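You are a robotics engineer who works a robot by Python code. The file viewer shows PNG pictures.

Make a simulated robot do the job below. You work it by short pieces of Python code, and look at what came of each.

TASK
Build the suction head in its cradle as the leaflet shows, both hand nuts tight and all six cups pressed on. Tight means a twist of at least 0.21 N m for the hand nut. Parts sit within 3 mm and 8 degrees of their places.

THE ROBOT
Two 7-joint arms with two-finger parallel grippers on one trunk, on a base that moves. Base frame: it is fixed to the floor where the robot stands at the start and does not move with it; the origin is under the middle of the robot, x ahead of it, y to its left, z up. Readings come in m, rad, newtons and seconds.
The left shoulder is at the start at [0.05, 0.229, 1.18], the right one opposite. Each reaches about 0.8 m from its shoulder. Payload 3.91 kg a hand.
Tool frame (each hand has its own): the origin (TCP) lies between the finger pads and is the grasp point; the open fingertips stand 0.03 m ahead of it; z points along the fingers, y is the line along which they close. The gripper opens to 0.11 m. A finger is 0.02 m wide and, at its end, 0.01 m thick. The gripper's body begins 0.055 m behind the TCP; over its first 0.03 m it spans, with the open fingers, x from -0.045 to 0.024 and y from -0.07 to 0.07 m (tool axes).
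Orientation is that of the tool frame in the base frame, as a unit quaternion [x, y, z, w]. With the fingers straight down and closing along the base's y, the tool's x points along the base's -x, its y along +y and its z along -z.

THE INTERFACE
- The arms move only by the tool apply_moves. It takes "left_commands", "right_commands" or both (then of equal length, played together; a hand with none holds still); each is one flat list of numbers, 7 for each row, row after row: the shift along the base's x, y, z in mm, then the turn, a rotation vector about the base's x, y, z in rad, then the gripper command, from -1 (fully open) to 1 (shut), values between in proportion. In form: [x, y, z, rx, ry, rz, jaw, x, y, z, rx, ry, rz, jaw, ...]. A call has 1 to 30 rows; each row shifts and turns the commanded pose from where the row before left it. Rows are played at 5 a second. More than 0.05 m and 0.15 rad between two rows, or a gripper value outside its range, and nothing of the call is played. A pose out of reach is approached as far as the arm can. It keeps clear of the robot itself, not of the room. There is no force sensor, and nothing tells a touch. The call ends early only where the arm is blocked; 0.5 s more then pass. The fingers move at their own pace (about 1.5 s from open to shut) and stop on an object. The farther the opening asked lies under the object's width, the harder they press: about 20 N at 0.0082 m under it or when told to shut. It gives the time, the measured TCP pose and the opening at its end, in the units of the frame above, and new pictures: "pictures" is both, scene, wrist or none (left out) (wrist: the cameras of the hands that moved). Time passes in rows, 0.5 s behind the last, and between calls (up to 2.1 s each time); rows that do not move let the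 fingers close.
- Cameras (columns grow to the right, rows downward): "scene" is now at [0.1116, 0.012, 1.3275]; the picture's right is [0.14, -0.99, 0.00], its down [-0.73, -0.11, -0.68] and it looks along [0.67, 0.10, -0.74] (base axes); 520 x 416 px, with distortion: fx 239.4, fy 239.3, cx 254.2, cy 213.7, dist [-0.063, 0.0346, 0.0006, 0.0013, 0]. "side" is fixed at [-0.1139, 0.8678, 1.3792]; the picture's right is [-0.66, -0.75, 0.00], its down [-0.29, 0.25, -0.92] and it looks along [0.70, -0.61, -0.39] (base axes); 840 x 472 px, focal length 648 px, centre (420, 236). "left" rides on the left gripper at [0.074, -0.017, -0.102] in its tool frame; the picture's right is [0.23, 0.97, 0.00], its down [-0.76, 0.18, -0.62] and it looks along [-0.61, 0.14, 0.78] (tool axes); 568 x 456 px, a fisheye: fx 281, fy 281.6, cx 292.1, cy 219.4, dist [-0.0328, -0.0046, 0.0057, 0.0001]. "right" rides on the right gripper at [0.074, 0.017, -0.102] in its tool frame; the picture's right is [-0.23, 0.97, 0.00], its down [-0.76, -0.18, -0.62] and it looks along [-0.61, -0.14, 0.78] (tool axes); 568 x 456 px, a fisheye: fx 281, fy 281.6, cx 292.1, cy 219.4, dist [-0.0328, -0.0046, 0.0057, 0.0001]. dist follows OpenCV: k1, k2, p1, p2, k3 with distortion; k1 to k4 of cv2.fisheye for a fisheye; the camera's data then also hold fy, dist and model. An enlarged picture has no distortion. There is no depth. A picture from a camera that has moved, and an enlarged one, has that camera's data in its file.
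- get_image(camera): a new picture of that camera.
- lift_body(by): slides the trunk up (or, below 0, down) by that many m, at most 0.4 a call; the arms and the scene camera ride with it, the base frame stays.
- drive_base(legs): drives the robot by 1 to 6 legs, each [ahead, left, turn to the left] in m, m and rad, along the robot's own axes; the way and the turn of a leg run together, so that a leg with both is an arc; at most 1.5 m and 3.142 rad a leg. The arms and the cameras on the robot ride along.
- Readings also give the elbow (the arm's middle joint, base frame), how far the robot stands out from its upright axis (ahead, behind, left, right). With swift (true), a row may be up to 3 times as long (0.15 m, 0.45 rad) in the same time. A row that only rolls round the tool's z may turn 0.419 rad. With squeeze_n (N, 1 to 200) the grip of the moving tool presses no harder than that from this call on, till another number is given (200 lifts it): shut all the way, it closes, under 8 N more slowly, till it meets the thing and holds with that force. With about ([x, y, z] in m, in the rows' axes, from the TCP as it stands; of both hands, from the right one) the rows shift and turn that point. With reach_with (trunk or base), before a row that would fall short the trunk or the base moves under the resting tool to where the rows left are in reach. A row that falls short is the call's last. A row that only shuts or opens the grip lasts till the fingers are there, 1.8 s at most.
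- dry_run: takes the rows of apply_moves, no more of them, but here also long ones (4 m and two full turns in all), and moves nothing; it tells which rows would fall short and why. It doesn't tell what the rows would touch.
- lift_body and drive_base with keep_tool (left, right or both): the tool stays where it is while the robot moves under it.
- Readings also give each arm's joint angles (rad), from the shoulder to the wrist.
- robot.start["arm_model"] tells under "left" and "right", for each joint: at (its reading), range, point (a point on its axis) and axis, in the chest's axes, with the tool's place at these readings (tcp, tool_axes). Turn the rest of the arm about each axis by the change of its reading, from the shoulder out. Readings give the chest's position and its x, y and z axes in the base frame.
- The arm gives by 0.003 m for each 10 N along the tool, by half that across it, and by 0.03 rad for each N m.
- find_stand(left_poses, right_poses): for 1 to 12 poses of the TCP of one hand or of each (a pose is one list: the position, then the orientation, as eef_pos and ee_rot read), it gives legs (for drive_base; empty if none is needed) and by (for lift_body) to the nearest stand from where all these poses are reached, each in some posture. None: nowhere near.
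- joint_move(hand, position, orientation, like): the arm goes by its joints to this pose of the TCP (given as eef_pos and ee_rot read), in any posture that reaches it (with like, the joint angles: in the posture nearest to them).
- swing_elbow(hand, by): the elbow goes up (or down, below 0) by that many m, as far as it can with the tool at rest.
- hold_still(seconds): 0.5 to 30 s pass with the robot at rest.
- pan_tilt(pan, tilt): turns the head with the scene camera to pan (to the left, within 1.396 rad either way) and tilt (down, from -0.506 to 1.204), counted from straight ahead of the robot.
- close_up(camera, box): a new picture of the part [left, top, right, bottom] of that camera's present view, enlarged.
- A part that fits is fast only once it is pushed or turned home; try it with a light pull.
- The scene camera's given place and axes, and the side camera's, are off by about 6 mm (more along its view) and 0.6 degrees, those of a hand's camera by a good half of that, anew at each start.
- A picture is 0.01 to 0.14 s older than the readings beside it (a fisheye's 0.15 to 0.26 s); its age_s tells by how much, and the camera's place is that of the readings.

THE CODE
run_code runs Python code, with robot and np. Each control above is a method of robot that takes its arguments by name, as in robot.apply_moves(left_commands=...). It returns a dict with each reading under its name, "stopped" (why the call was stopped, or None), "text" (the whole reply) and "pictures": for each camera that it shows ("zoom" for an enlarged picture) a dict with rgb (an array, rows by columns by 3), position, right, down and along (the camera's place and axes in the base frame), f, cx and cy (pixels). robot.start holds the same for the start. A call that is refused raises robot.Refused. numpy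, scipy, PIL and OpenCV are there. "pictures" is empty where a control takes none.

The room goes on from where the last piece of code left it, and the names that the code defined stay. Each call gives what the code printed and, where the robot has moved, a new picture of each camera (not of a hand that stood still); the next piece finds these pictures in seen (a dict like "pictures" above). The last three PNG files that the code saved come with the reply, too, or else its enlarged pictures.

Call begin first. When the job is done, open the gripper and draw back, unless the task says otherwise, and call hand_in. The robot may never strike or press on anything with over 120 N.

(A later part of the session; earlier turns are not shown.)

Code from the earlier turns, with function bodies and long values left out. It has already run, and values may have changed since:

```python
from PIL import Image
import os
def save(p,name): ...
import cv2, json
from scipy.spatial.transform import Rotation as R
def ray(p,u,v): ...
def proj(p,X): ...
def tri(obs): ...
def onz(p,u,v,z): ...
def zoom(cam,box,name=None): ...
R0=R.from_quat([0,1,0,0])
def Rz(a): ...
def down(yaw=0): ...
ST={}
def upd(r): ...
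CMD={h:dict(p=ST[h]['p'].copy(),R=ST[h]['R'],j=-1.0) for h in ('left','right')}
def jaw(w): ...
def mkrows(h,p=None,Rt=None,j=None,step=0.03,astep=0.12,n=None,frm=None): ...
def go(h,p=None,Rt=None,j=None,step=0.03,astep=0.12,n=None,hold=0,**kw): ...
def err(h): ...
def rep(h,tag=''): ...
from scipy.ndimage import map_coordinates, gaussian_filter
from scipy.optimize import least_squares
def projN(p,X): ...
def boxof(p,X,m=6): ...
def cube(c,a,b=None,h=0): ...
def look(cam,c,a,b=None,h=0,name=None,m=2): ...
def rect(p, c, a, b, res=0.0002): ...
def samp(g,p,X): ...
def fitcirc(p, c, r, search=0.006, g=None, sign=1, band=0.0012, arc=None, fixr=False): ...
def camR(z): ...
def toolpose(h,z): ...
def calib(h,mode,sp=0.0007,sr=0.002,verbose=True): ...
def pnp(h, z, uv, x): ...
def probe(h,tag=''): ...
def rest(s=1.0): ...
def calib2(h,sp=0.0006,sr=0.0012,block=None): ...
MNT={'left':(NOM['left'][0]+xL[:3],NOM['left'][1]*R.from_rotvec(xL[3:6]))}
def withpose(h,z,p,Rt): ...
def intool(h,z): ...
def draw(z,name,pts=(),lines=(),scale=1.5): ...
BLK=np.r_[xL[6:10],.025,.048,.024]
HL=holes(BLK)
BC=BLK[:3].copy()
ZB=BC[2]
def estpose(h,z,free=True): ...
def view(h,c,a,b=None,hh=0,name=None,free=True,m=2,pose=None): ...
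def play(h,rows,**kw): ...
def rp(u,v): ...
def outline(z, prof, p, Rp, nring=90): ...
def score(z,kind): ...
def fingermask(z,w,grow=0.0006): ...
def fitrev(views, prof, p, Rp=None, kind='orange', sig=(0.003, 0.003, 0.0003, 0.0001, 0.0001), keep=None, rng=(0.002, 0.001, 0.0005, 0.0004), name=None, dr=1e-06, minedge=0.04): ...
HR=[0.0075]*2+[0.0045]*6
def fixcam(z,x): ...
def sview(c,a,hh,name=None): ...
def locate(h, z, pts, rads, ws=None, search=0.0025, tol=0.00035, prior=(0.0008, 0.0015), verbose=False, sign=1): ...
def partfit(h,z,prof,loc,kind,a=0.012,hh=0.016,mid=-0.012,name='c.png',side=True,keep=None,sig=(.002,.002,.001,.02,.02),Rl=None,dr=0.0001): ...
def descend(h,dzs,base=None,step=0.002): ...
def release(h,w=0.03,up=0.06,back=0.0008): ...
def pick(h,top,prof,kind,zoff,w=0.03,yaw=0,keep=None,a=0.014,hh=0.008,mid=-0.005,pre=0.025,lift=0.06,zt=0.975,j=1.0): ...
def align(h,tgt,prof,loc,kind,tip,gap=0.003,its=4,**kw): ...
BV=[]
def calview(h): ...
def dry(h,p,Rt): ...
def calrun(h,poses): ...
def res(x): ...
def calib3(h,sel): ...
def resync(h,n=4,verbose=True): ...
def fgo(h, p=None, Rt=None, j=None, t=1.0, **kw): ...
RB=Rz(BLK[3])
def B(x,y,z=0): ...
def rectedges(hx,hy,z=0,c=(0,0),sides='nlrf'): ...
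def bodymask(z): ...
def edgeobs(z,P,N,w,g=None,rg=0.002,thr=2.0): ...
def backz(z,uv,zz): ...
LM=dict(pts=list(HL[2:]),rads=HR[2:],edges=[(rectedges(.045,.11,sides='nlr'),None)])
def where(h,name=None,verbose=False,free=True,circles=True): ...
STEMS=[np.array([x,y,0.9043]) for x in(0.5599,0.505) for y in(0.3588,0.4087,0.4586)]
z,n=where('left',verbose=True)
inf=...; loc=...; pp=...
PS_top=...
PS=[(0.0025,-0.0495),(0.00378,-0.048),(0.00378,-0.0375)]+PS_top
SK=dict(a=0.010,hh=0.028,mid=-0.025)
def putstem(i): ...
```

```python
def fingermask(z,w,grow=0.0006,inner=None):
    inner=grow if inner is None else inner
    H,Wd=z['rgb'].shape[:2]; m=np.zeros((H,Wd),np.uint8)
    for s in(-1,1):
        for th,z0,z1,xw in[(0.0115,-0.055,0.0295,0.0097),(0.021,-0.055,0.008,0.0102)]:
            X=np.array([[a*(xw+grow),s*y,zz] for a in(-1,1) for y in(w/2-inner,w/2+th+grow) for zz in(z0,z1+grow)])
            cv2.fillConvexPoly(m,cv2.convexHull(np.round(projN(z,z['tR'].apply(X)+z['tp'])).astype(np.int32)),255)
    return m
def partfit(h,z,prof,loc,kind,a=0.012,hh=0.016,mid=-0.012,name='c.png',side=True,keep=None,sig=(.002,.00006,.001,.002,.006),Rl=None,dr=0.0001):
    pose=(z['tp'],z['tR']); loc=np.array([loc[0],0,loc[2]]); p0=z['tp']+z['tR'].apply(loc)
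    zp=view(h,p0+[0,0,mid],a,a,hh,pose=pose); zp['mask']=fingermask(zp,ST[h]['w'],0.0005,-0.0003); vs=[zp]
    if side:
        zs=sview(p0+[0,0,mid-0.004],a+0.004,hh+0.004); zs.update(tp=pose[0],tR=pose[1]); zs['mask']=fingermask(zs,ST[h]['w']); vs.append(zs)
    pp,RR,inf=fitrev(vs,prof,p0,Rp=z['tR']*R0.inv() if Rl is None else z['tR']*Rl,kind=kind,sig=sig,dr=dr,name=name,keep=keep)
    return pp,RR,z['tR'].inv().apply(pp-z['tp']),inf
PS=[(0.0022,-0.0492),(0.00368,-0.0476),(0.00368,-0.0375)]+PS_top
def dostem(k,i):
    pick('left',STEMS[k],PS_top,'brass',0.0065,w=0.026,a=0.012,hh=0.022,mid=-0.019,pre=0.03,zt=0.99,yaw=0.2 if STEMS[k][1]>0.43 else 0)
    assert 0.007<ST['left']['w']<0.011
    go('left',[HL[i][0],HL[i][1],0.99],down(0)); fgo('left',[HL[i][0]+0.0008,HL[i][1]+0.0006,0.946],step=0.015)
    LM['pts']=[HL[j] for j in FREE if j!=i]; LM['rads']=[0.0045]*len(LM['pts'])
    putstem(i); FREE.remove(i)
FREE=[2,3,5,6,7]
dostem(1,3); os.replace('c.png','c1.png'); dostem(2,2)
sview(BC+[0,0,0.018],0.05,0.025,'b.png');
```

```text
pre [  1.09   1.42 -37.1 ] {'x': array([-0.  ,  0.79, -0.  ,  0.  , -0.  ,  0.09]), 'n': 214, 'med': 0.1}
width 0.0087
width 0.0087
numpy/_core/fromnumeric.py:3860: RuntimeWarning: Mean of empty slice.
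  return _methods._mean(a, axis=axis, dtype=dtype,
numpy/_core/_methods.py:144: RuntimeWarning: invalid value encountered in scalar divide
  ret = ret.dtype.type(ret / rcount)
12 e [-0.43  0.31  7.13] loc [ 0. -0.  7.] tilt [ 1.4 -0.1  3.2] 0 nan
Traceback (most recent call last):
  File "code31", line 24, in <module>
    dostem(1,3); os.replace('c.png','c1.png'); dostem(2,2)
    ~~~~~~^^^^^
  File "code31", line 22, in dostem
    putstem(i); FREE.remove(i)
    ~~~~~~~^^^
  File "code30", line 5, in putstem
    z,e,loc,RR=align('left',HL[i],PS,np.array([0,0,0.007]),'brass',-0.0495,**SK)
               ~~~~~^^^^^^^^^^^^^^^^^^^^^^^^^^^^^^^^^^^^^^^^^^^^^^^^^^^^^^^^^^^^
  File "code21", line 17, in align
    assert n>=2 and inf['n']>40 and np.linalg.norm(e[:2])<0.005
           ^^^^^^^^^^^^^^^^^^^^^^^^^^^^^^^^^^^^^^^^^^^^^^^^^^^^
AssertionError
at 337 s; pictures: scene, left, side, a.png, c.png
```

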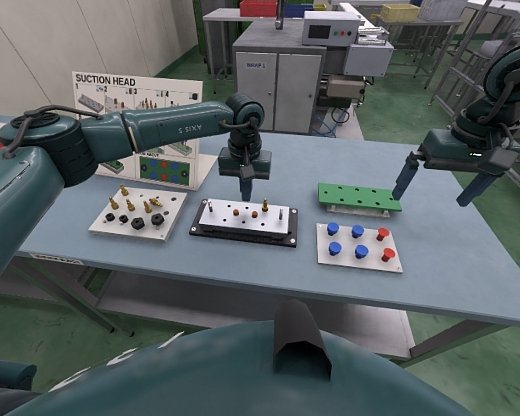

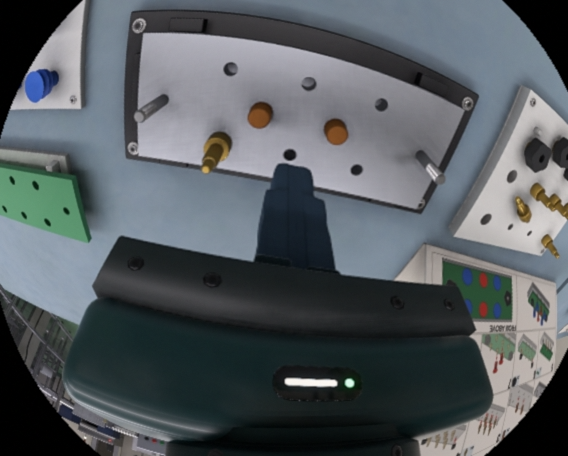

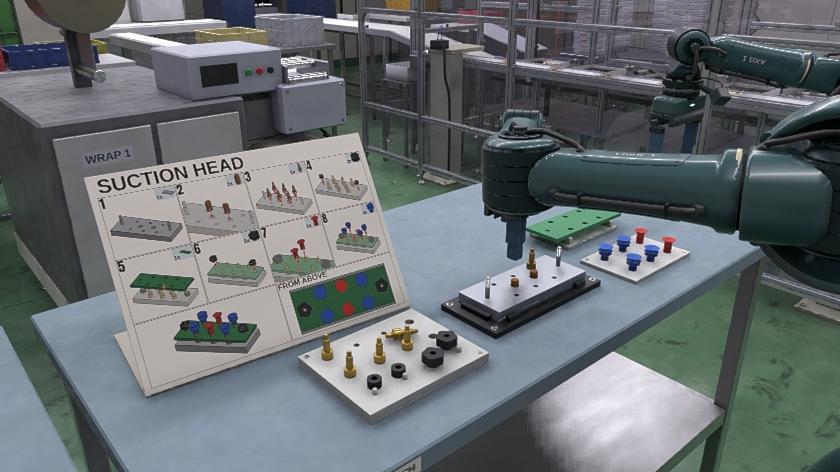

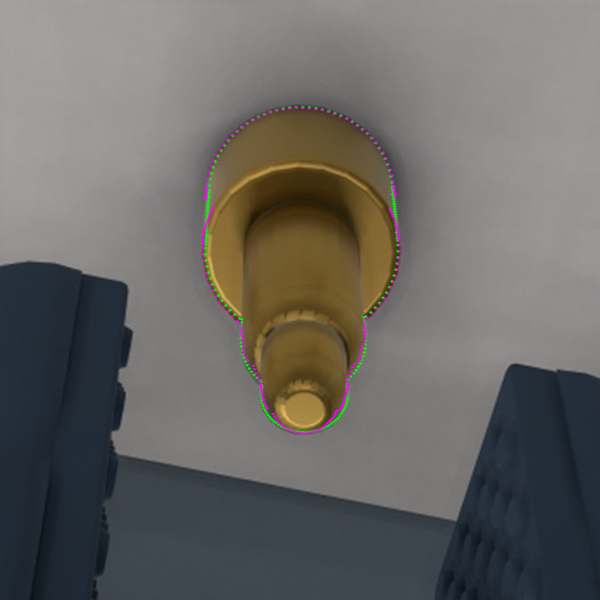

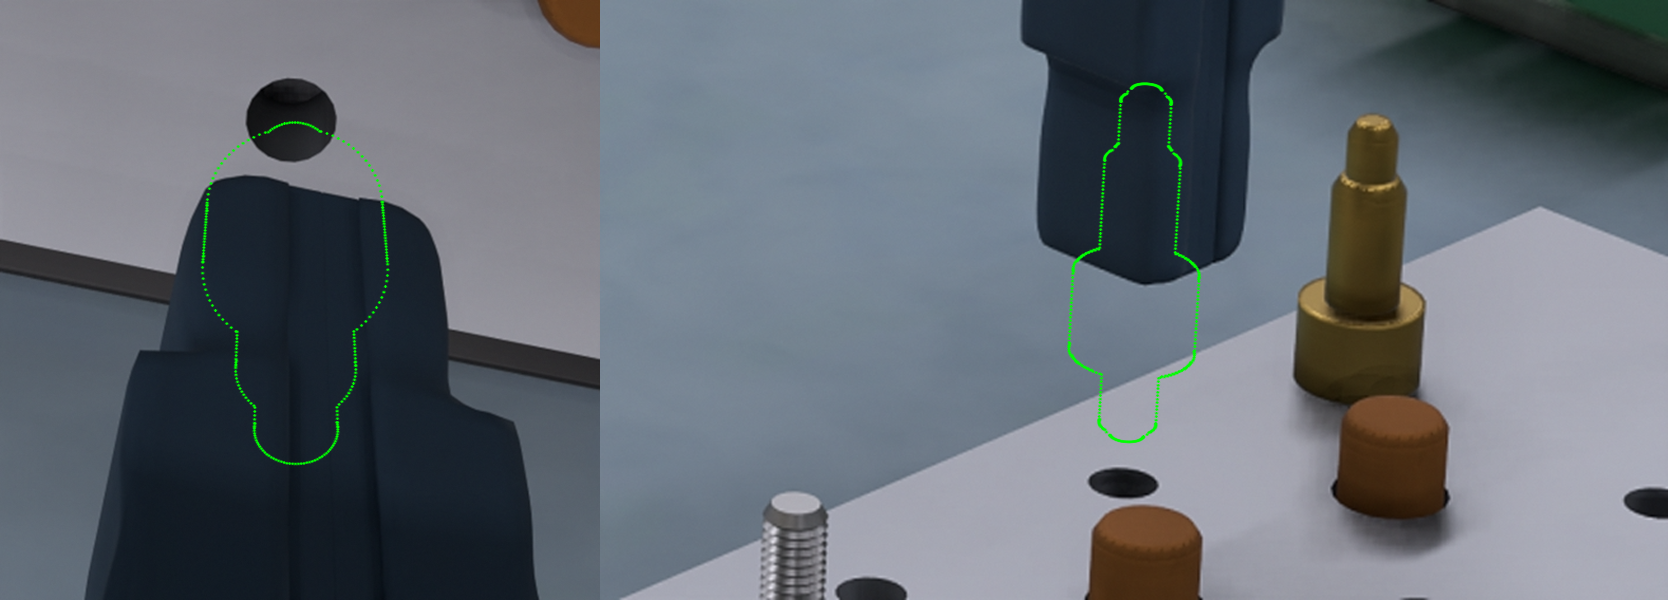

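```python
rep('left')
go('left',[0.54,0.094,0.99]); fgo('left',[0.54,0.36,0.985],j=-1)
zf=view('left',[0.53,0.37,0.875],0.06,0.085,0.01); Image.fromarray(rect(zf,[0.52,0.375,0.873],0.08,0.11,0.00025)).save('a.png')
zs=sview(np.array([0.54,0.36,0.875]),0.04,0.02,'b.png')
```

```text
left p [0.5395 0.094  0.9462] dp [-1.4 -0.6  0.2] dr [ 2. -2.  4.] w 0.0001 q7 -2.206 t 337.3
at 341 s; pictures: scene, left, side, a.png, b.png
```

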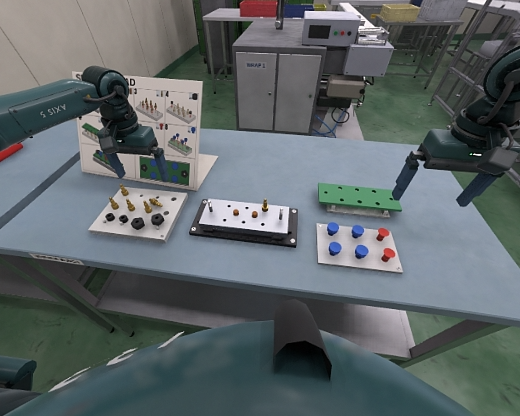

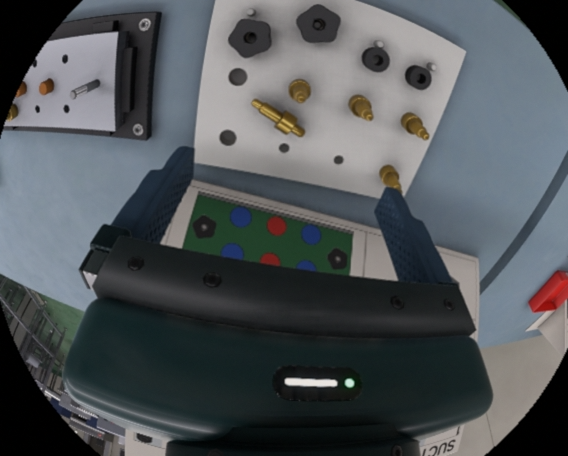

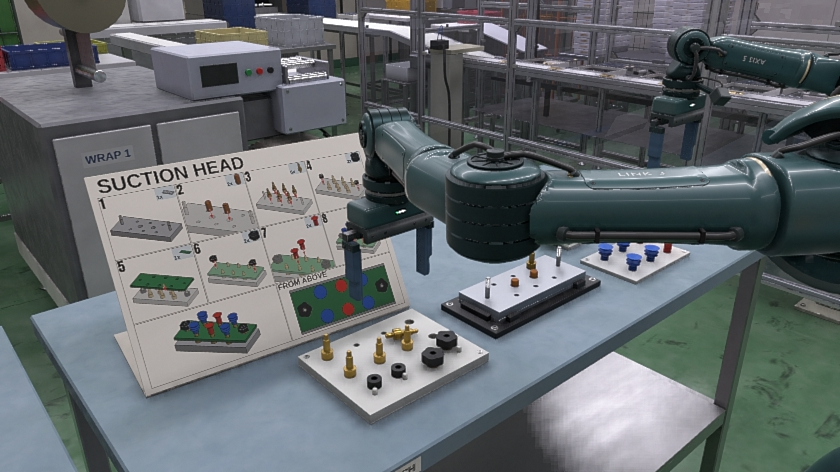

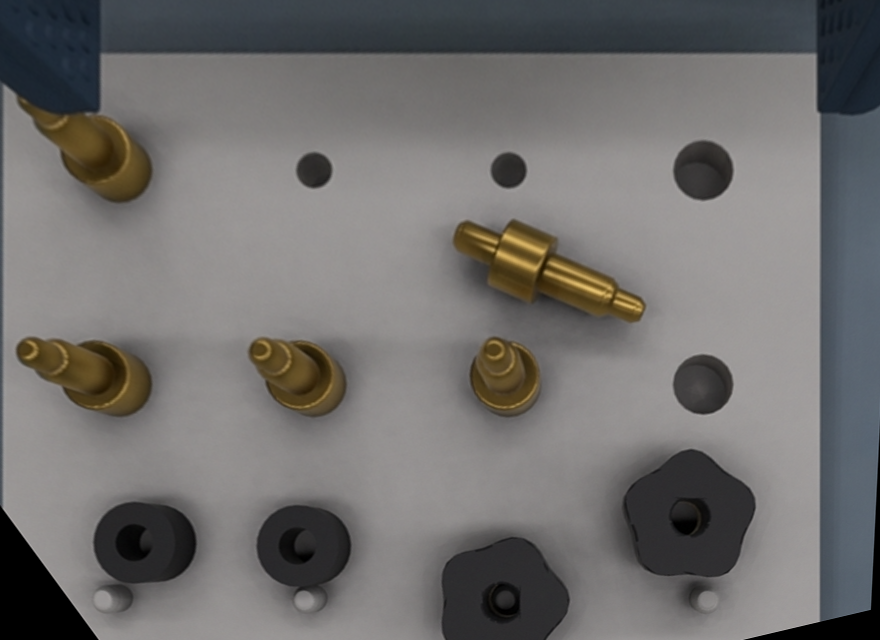

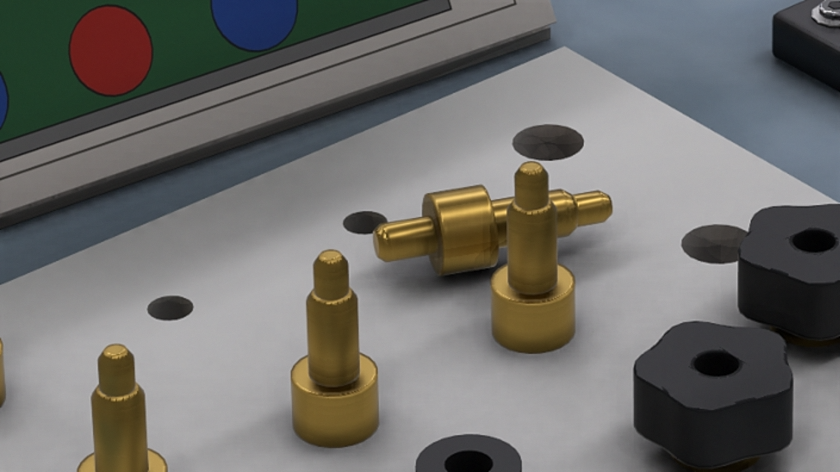

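```python
def pick(h,top,prof,kind,zoff,w=0.03,yaw=0,keep=None,a=0.014,hh=0.008,mid=-0.005,pre=0.025,lift=0.02,zt=0.975,j=1.0):
    top=np.array(top,float)
    go(h,[CMD[h]['p'][0],CMD[h]['p'][1],max(zt,CMD[h]['p'][2])]); go(h,[top[0],top[1],zt],down(yaw),j=jaw(w)); fgo(h,[top[0],top[1],top[2]+zoff+pre],step=0.015)
    z=view(h,top+[0,0,mid],a,a,hh); z['mask']=fingermask(z,ST[h]['w'])
    pp,RR,inf=fitrev([z],prof,top,kind=kind,name='a.png',dr=0.0003,keep=keep); d=pp-z['tp']; print('pre',np.round(d*1000,2),inf)
    assert np.linalg.norm(d[:2])<0.004 and inf['n']>25
    go(h,[CMD[h]['p'][0]+d[0],CMD[h]['p'][1]+d[1],top[2]+zoff],step=0.008); rest(0.6)
    go(h,j=j); rest(0.8); print('width',ST[h]['w'])
    go(h,CMD[h]['p']+[0,0,lift],step=0.003); rest(0.6); print('width',ST[h]['w'])
def smooth(h,p,Rt=None,v=0.012,wmin=None,av=0.06):
    # eased move in one call, with a grip check
    c=CMD[h]; p=np.array(p,float); Rt=Rt or c['R']; dp=p-c['p']; rv=(Rt*c['R'].inv()).as_rotvec()
    n=max(3,int(np.ceil(np.linalg.norm(dp)/v))+2,int(np.ceil(np.linalg.norm(rv)/av))+2)
    k=np.minimum(np.minimum(np.arange(1,n+1),np.arange(n,0,-1)),3.0); k/=k.sum()
    play(h,[list(dp*a*1000)+list(rv*a)+[c['j']] for a in k])
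    if wmin: assert ST[h]['w']>wmin,'lost grip %.4f'%ST[h]['w']
pick('left',STEMS[3],PS_top,'brass',0.0065,w=0.026,a=0.012,hh=0.022,mid=-0.019,pre=0.03,zt=0.985)
z=view('left',ST['left']['p']-[0,0,0.03],0.012,0.012,0.028,name='b.png')
rest(3); print(ST['left']['w'])
z=view('left',ST['left']['p']-[0,0,0.03],0.012,0.012,0.028,name='c.png')
```

```text
pre [  1.26   0.13 -36.27] {'x': array([ 0.85, -0.04,  0.01,  0.  , -0.  ,  0.13]), 'n': 213, 'med': 0.107}
width 0.0085
width 0.0085
0.0085
at 353 s; pictures: scene, left, side, a.png, b.png, c.png
```

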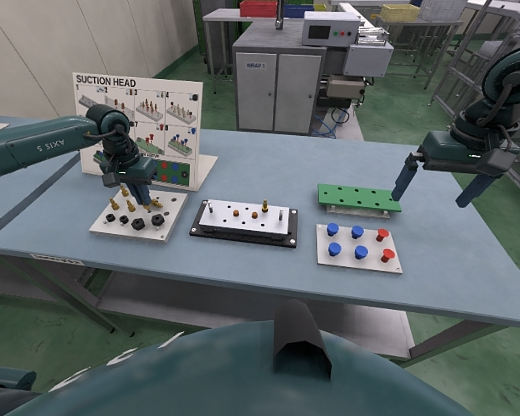

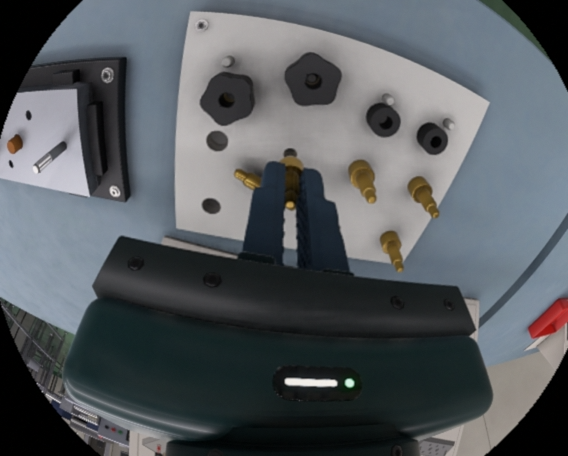

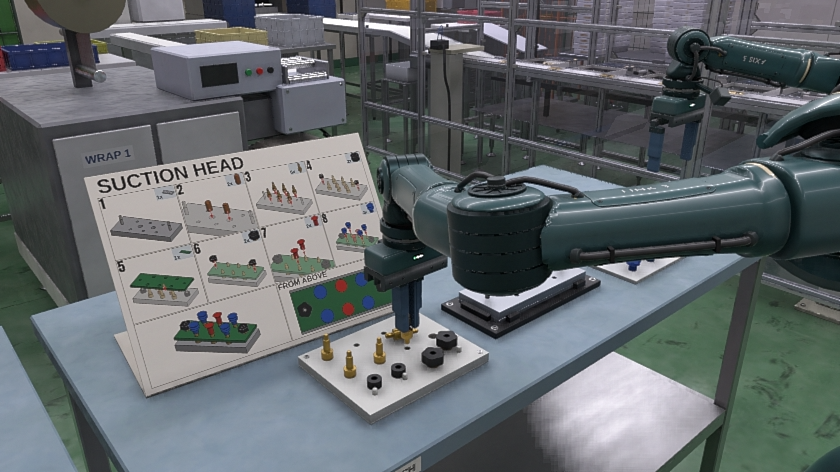

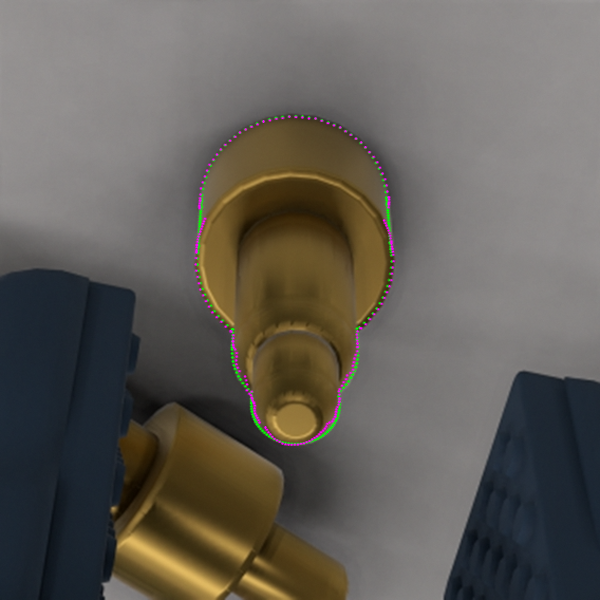

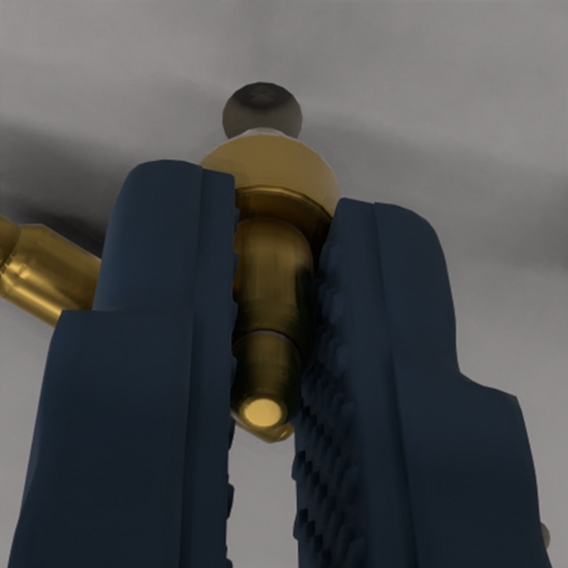

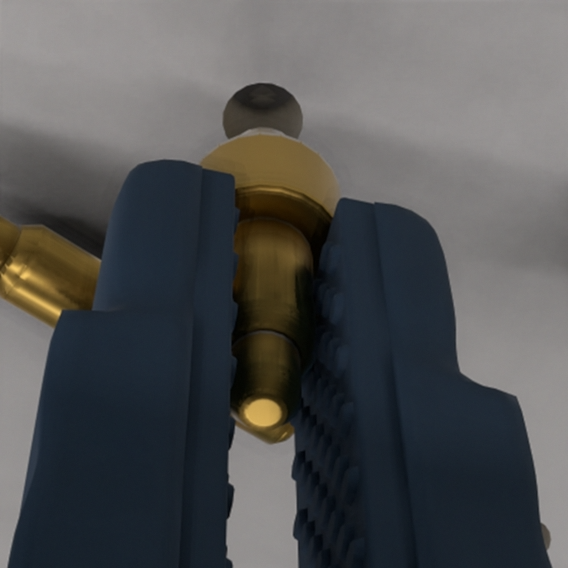

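```python
def carrystem(i):
    p=CMD['left']['p']; x=HL[i][0]
    smooth('left',[p[0],p[1],0.969],wmin=0.006,v=0.008)
    smooth('left',[x,0.30,0.969],down(0),wmin=0.006)
    obst=[j for j in range(2,8) if j not in FREE and abs(HL[j][0]-x)<0.01 and HL[j][1]>HL[i][1]]; assert not obst
    smooth('left',[x,HL[i][1],0.958],wmin=0.006)
    smooth('left',[x+0.0008,HL[i][1]+0.0006,0.946],wmin=0.006,v=0.008); rest(1.0)
    LM['pts']=[HL[j] for j in FREE if j!=i]; LM['rads']=[0.0045]*len(LM['pts'])
carrystem(3); putstem(3); FREE.remove(3)
sview(BC+[0,0,0.018],0.05,0.025,'b.png');
```

```text
12 e [0.19 1.08 8.01] loc [-0.6  0.   7. ] tilt [1.3 3.4 1.1] 281 0.065
12 e [0.42 0.04 2.84] loc [-0.65 -0.    7.05] tilt [1.3 3.1 0.9] 277 0.062
13 e [-0.59  0.02  2.72] loc [-0.57 -0.01  6.98] tilt [1.1 2.3 1.1] 277 0.07
12 e [0.42 0.08 2.6 ] loc [-0.58 -0.01  7.02] tilt [1.3 2.5 1. ] 277 0.065
Traceback (most recent call last):
  File "code34", line 9, in <module>
    carrystem(3); putstem(3); FREE.remove(3)
                  ~~~~~~~^^^
  File "code30", line 6, in putstem
    assert np.linalg.norm(e[:2])<0.0004
           ^^^^^^^^^^^^^^^^^^^^^^^^^^^^
AssertionError
at 368 s; pictures: scene, left, side, c.png
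```

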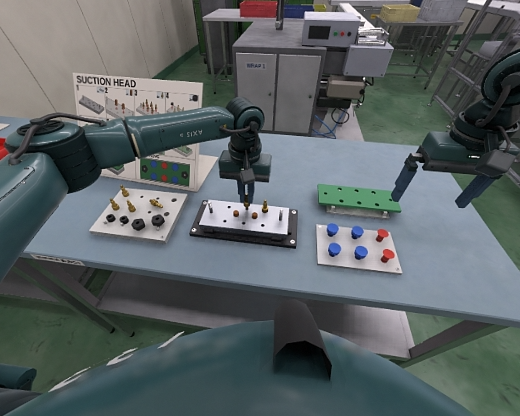

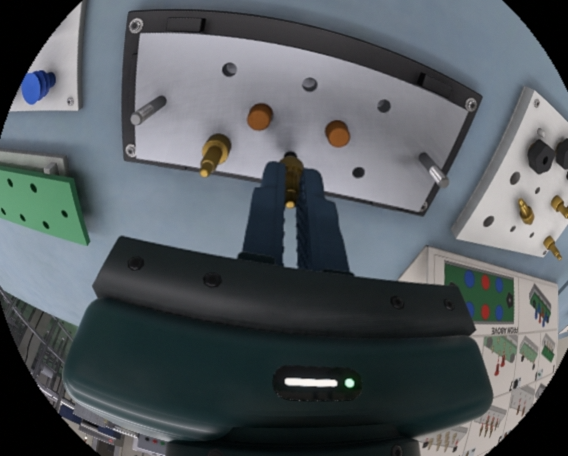

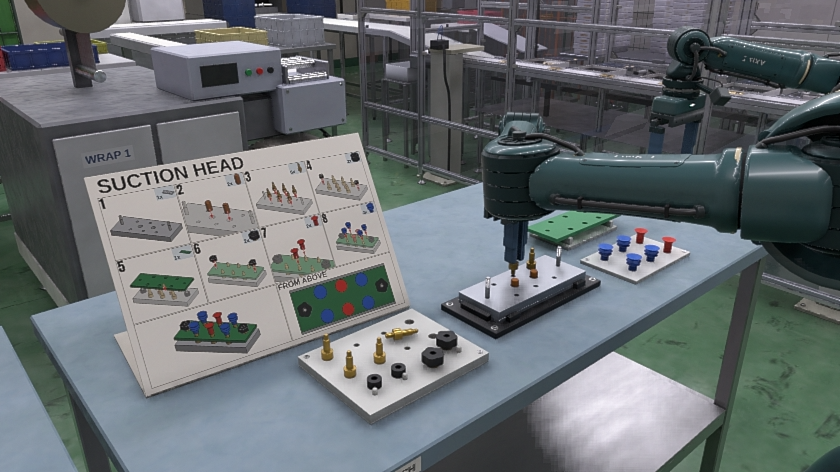

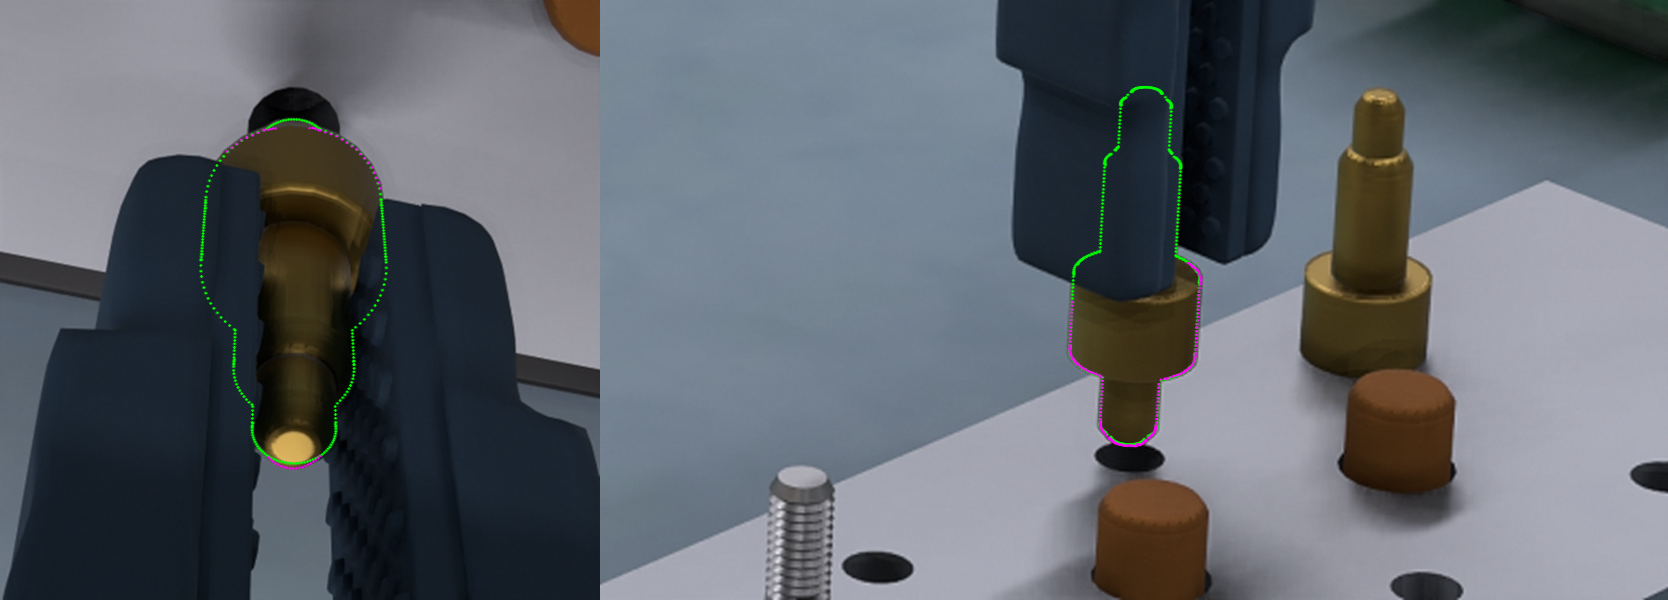

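```python
def align(h,tgt,prof,loc,kind,tip,gap=0.003,its=5,tol=0.00025,**kw):
    for it in range(its):
        z,n=where(h); pp,RR,loc,inf=partfit(h,z,prof,loc,kind,**kw); bot=pp+RR.apply([0,0,tip]); e=bot-tgt
        print(n,'e',np.round(e*1000,2),'loc',np.round(loc*1000,2),'tilt',np.round(RR.as_rotvec()*1000,1),inf['n'],inf['med'])
        assert n>=2 and inf['n']>40 and np.linalg.norm(e[:2])<0.005
        if np.linalg.norm(e[:2])<tol and abs(e[2]-gap)<0.0012: break
        if it<its-1:
            d=np.array([e[0],e[1],e[2]-gap]); d=np.where(np.abs(d)<0.0007,d*0.4,d)
            go(h,CMD[h]['p']-d); rest(1.0)
    return z,e,loc,RR
def putstem(i):
    z,e,loc,RR=align('left',HL[i],PS,np.array([0,0,0.007]),'brass',-0.0495,**SK)
    assert np.linalg.norm(e[:2])<0.0006
    b=(z['tp']-CMD['left']['p'])[2]*1000; print('base',round(b,2))
    ok=descend('left',[e[2]+0.003,0.006],b+0.5); assert ok
    z,n=where('left',free=False); top=z['tp']+z['tR'].apply(loc); gap=top[2]-0.0375-ZB; print('gap',gap*1000,'xy',np.round((top-HL[i])[:2]*1000,2))
    descend('left',[gap+0.0022])
    z,n=where('left',free=False); top=z['tp']+z['tR'].apply(loc); print('top',np.round((top-HL[i])*1000,2))
    assert top[2]-ZB<0.0385
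    release('left',0.026,up=0.065,back=0.0012)
putstem(3); FREE.remove(3)
sview(BC+[0,0,0.018],0.05,0.025,'b.png');
```

```text
12 e [0.42 0.09 2.6 ] loc [-0.55 -0.    7.01] tilt [1.5 1.9 1. ] 275 0.063
12 e [0.48 0.16 3.52] loc [-0.56 -0.    6.97] tilt [1.3 1.7 1.2] 274 0.047
13 e [-0.5   0.05  3.33] loc [-0.57 -0.01  6.98] tilt [1.2 2.5 1. ] 270 0.063
13 e [-0.5   0.01  3.37] loc [-0.56 -0.01  6.99] tilt [1.3 2.4 0.9] 276 0.059
12 e [0.19 0.32 3.15] loc [-0.57 -0.01  6.98] tilt [1.2 2.7 1. ] 272 0.06
base 0.63
 cmd z 0.9349 lag [-1.61  0.72  0.45] n 12 read [-1.7  1.3 -0.1] w 0.0085
 cmd z 0.9289 lag [-1.58  0.84  0.26] n 13 read [-1.3  1.2 -1.2] w 0.0085
gap 2.632797775644069 xy [-0.19  0.17]
 cmd z 0.9241 lag [-1.35  0.83  2.41] n 13 read [-1.5  0.2  2.2] w 0.0085
top [ 0.05  0.16 37.46]
at 383 s; pictures: scene, left, side, c.png, b.png
```

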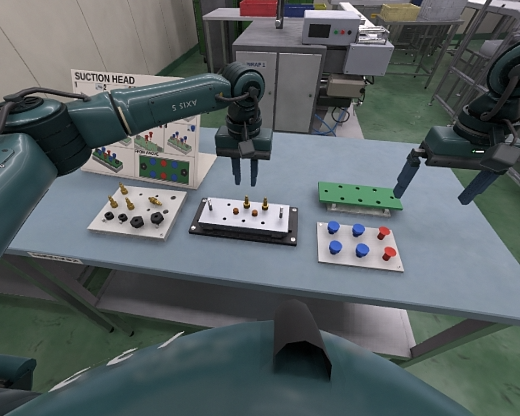

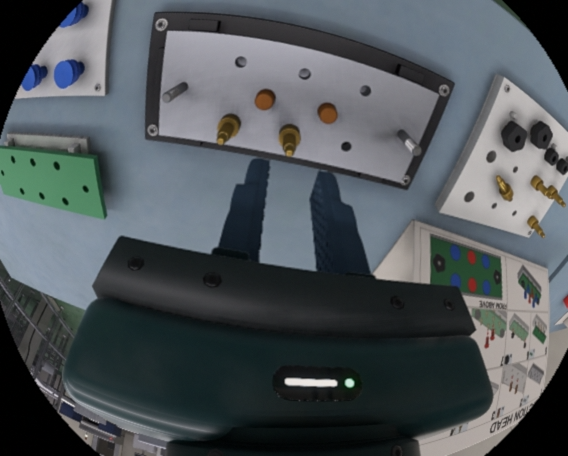

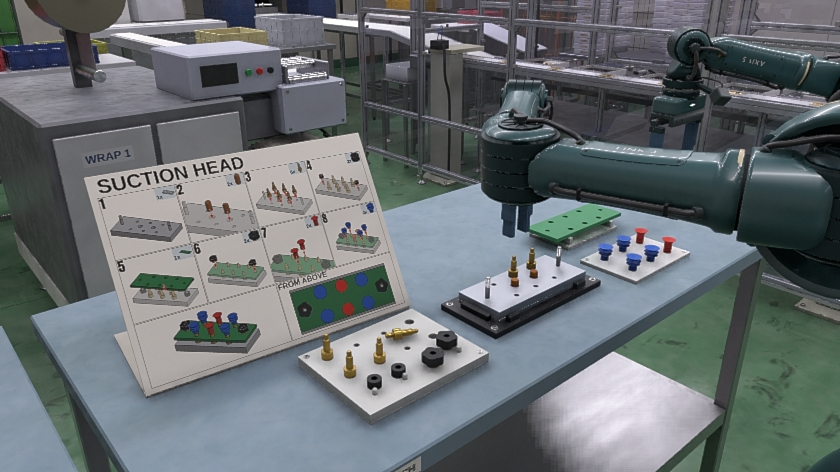

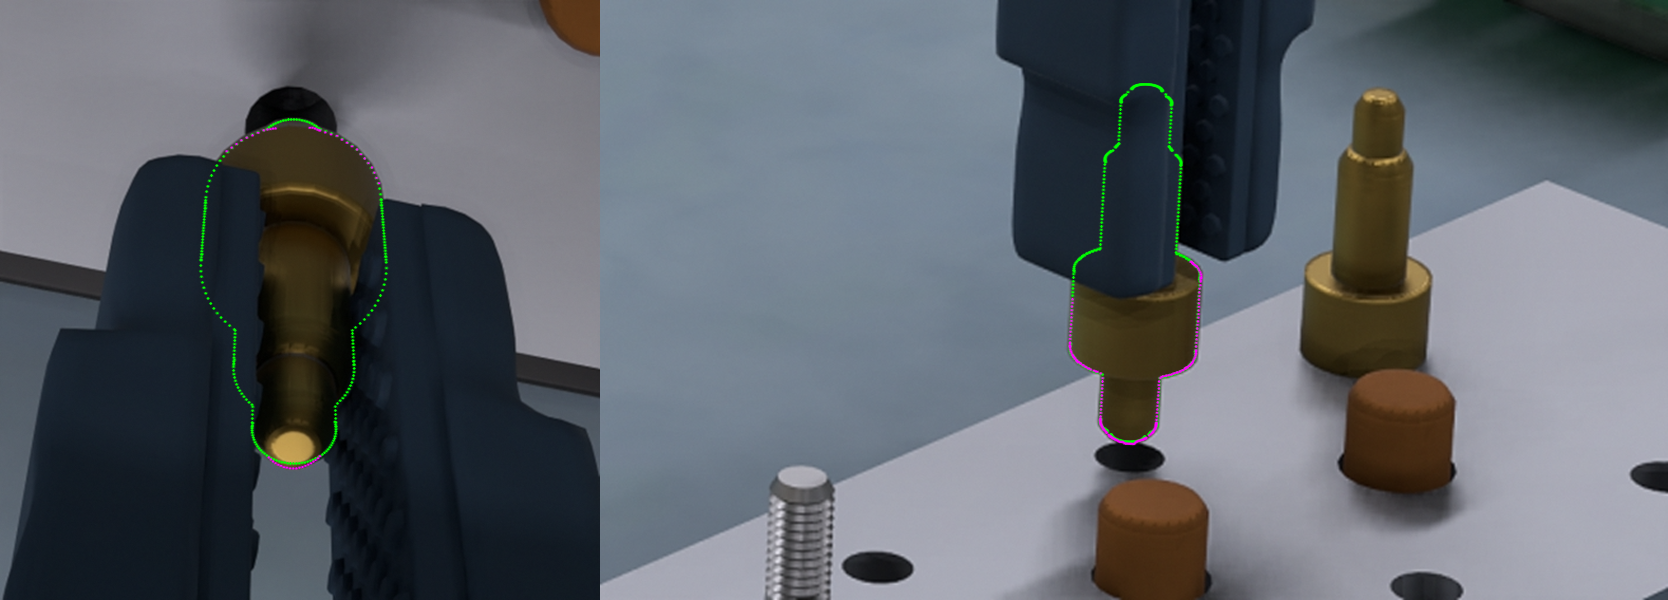

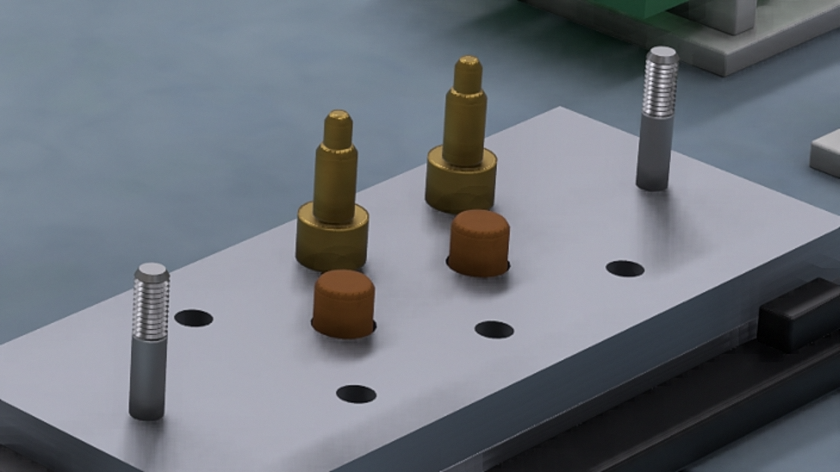

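```python
def dostem(k,i):
    pick('left',STEMS[k],PS_top,'brass',0.0065,w=0.026,a=0.012,hh=0.022,mid=-0.019,pre=0.03,zt=0.985,yaw=0.2 if STEMS[k][1]>0.43 else 0)
    assert 0.007<ST['left']['w']<0.011
    carrystem(i); putstem(i); FREE.remove(i)
dostem(2,2); dostem(4,7)
sview(BC+[0,0,0.018],0.05,0.025,'b.png');
```

```text
pre [  0.69  -0.53 -37.33] {'x': array([ 0.15, -0.37,  0.01,  0.  , -0.  ,  0.09]), 'n': 208, 'med': 0.116}
width 0.0091
width 0.0091
12 e [-0.24  0.78  7.44] loc [-0.27  0.01  7.57] tilt [1.5 2.3 3.4] 288 0.046
12 e [-0.18  0.8   3.3 ] loc [-0.34  0.01  7.59] tilt [1.8 3.2 3.5] 290 0.076
12 e [-0.05 -0.21  3.19] loc [-0.29  0.01  7.6 ] tilt [1.6 2.3 3.6] 294 0.068
base 0.94
 cmd z 0.9353 lag [-1.    0.74  1.03] n 12 read [-1.3  1.7  0.7] w 0.0091
 cmd z 0.9293 lag [-1.07  0.55  0.86] n 12 read [-3.2  0.6  0. ] w 0.0091
gap 2.9170987165935136 xy [ 0.19 -0.42]
 cmd z 0.9241 lag [-0.94  0.66  2.9 ] n 12 read [-1.6  1.3  3.9] w 0.0091
top [ 0.31 -0.32 37.35]
pre [ -0.22  -0.91 -37.74] {'x': array([-0.28, -0.06, -0.03,  0.  , -0.  ,  0.01]), 'n': 212, 'med': 0.115}
width 0.0089
width 0.0089
11 e [0.89 2.52 6.82] loc [-1.62  0.    9.35] tilt [1.4 4.  3.6] 276 0.055
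11 e [-0.14 -0.23  2.52] loc [-1.62 -0.    9.39] tilt [0.9 4.2 3.4] 275 0.065
11 e [-0.11 -0.17  3.45] loc [-1.59 -0.    9.37] tilt [1.  3.9 3.5] 277 0.054
base 2.04
 cmd z 0.9359 lag [-1.39  1.51  1.83] n 11 read [-2.7  1.7  2.8] w 0.0089
 cmd z 0.9299 lag [-1.34  1.64  1.53] n 11 read [-1.5  2.5  1.5] w 0.0089
gap 2.492888553889183 xy [ 0.19 -0.16]
 cmd z 0.9252 lag [-1.27  1.69  3.65] n 11 read [-0.2  2.   4.1] w 0.0089
top [ 0.28 -0.1  37.42]
at 452 s; pictures: scene, left, side, a.png, c.png, b.png
```

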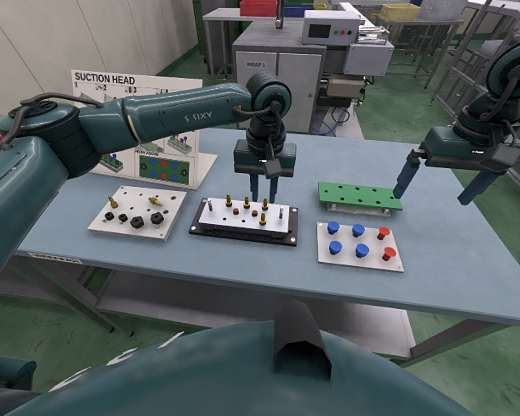

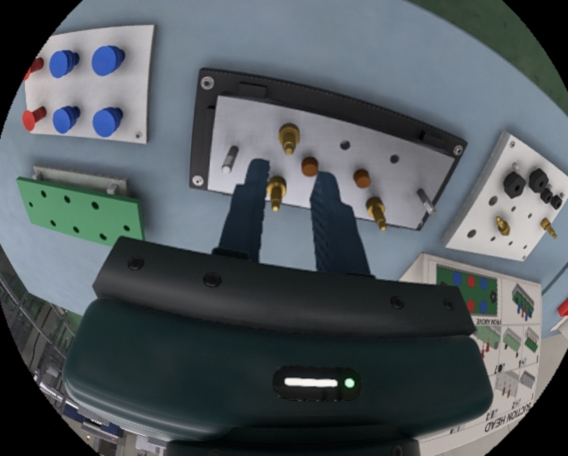

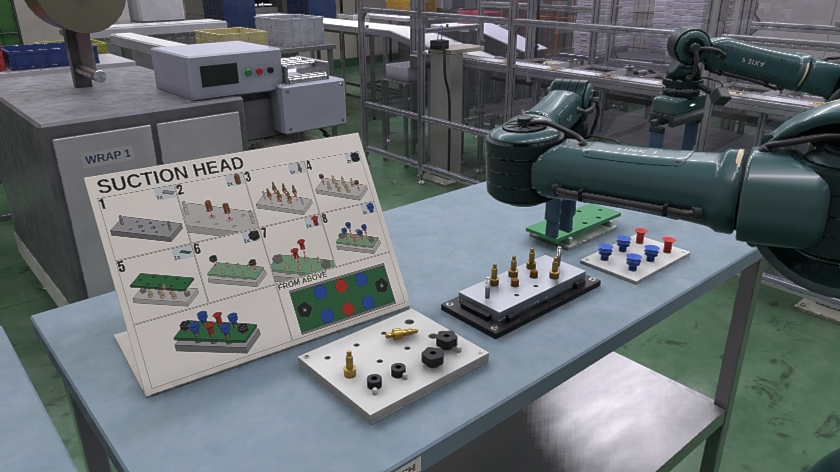

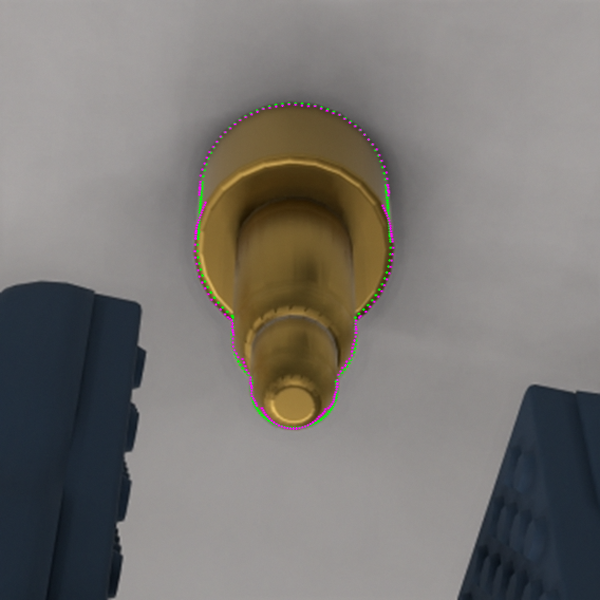

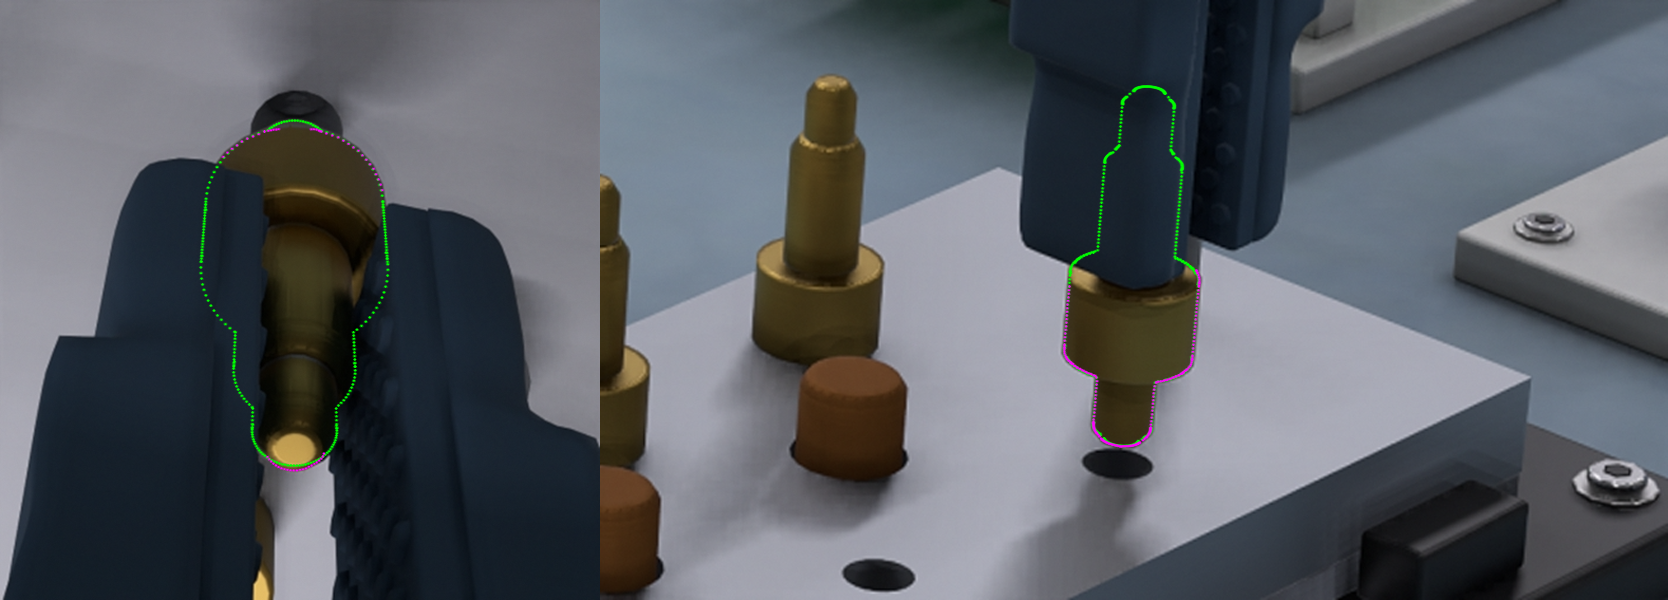

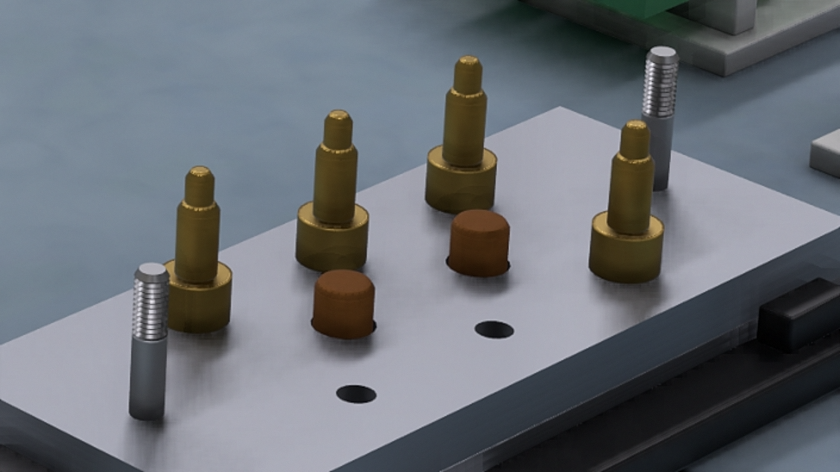

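```python
def syncblock(h):
    rest(0.8); z,n=where(h); d=z['tp']-CMD[h]['p']; dr=(z['tR']*CMD[h]['R'].inv()).as_rotvec(); print('sync',np.round(d*1000,2),np.round(dr*1000,1),n)
    if n>=5: CMD[h]['p']=z['tp'].copy(); CMD[h]['R']=R.from_rotvec(dr*0.5)*CMD[h]['R']
LM['pts']=[HL[j] for j in FREE]; LM['rads']=[0.0045]*len(LM['pts'])
syncblock('left')
dostem(5,6); LM['pts']=[HL[5]]; LM['rads']=[0.0045]; syncblock('left')
sview(BC+[0,0,0.018],0.05,0.025,'b.png');
fgo('left',[0.535,0.35,0.985],down(0)); fgo('left',[0.545,0.35,0.95],down(0),j=jaw(0.06))
FV=[view('left',[0.532,0.348,0.875],0.02,0.032,0.008)]
fgo('left',[0.535,0.34,0.95],down(1.2)); FV.append(view('left',[0.532,0.348,0.875],0.02,0.032,0.008))
def Ralign(a):
    a=np.array(a,float)/np.linalg.norm(a); v=np.cross([0,0,1],a); return R.from_rotvec(v/np.linalg.norm(v)*np.arccos(a[2]))
for z in FV: z['mask']=fingermask(z,ST['left']['w'])
tip0=np.array([0.6-309*.00025,0.485-645*.00025,0.875]); a0=np.array([-0.366,-0.93,0])
def fitfree(views,prof,p,a,kind,name,sig=(.002,.002,.001,.05,.05)):
    # fit with tilts about the part's own cross axes: rotate the world so that the part stands up
    Q=Ralign(a).inv(); vs=[]
    for z in views:
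        q=dict(z); 
        for k in('position','right','down','along'): q[k]=Q.apply(z[k])
        vs.append(q)
    pp,RR,inf=fitrev(vs,prof,Q.apply(p),kind=kind,sig=(.002,.002,.002)+tuple(sig[3:]),name=name,dr=0.0001,rng=(0.003,0.002,0.001,0.0005,0.0004))
    return Q.inv().apply(pp),Q.inv().apply(RR.apply([0,0,1])),inf
ftip,fa,inf=fitfree(FV,PS,tip0,a0,'brass','c.png'); print(ftip,fa,inf)
```

```text
sync [-1.02  2.27  1.75] [0.9 0.3 3.4] 11
pre [  0.68   1.16 -35.98] {'x': array([ 0.42,  0.54, -0.  ,  0.  , -0.  ,  0.06]), 'n': 216, 'med': 0.116}
width 0.009
width 0.009
8 e [0.69 0.44 5.32] loc [-0.48 -0.    8.75] tilt [ 4.1 -5.   1.3] 67 0.106
8 e [0.51 0.5  1.14] loc [-0.42  0.01 10.75] tilt [ 3.8 -5.   1.2] 87 0.111
8 e [ 0.56  0.54 -0.21] loc [-0.57 -0.   13.97] tilt [ 4.4 -2.7  1.3] 314 0.075
8 e [-0.12  0.37  3.5 ] loc [-0.63  0.02 14.01] tilt [ 4.2 -1.8  1.3] 320 0.088
8 e [-0.12  0.42  3.51] loc [-0.62  0.01 14.01] tilt [ 4.  -1.5  1.3] 317 0.093
base 0.55
 cmd z 0.942 lag [-0.9  -0.69  0.5 ] n 8 read [-0.4 -0.   0.4] w 0.009
 cmd z 0.936 lag [-0.63 -0.21  0.07] n 8 read [-1.2 -0.  -0.1] w 0.009
gap 2.514739050312409 xy [ 0.18 -0.29]
 cmd z 0.9313 lag [-0.44 -0.18  2.31] n 8 read [-0.2  0.6  2.1] w 0.009
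top [ 0.37 -0.27 37.54]
sync [-1.5   0.12 -0.12] [ 3.2 -2.9  1.3] 9
[0.5213 0.3258 0.874 ] [-0.3904 -0.9202 -0.028 ] {'x': array([ -2.33,  -0.2 ,  -1.39,  16.44, -34.72,   0.02]), 'n': 810, 'med': 0.108}
at 500 s; pictures: scene, left, side, a.png, b.png, c.png
```

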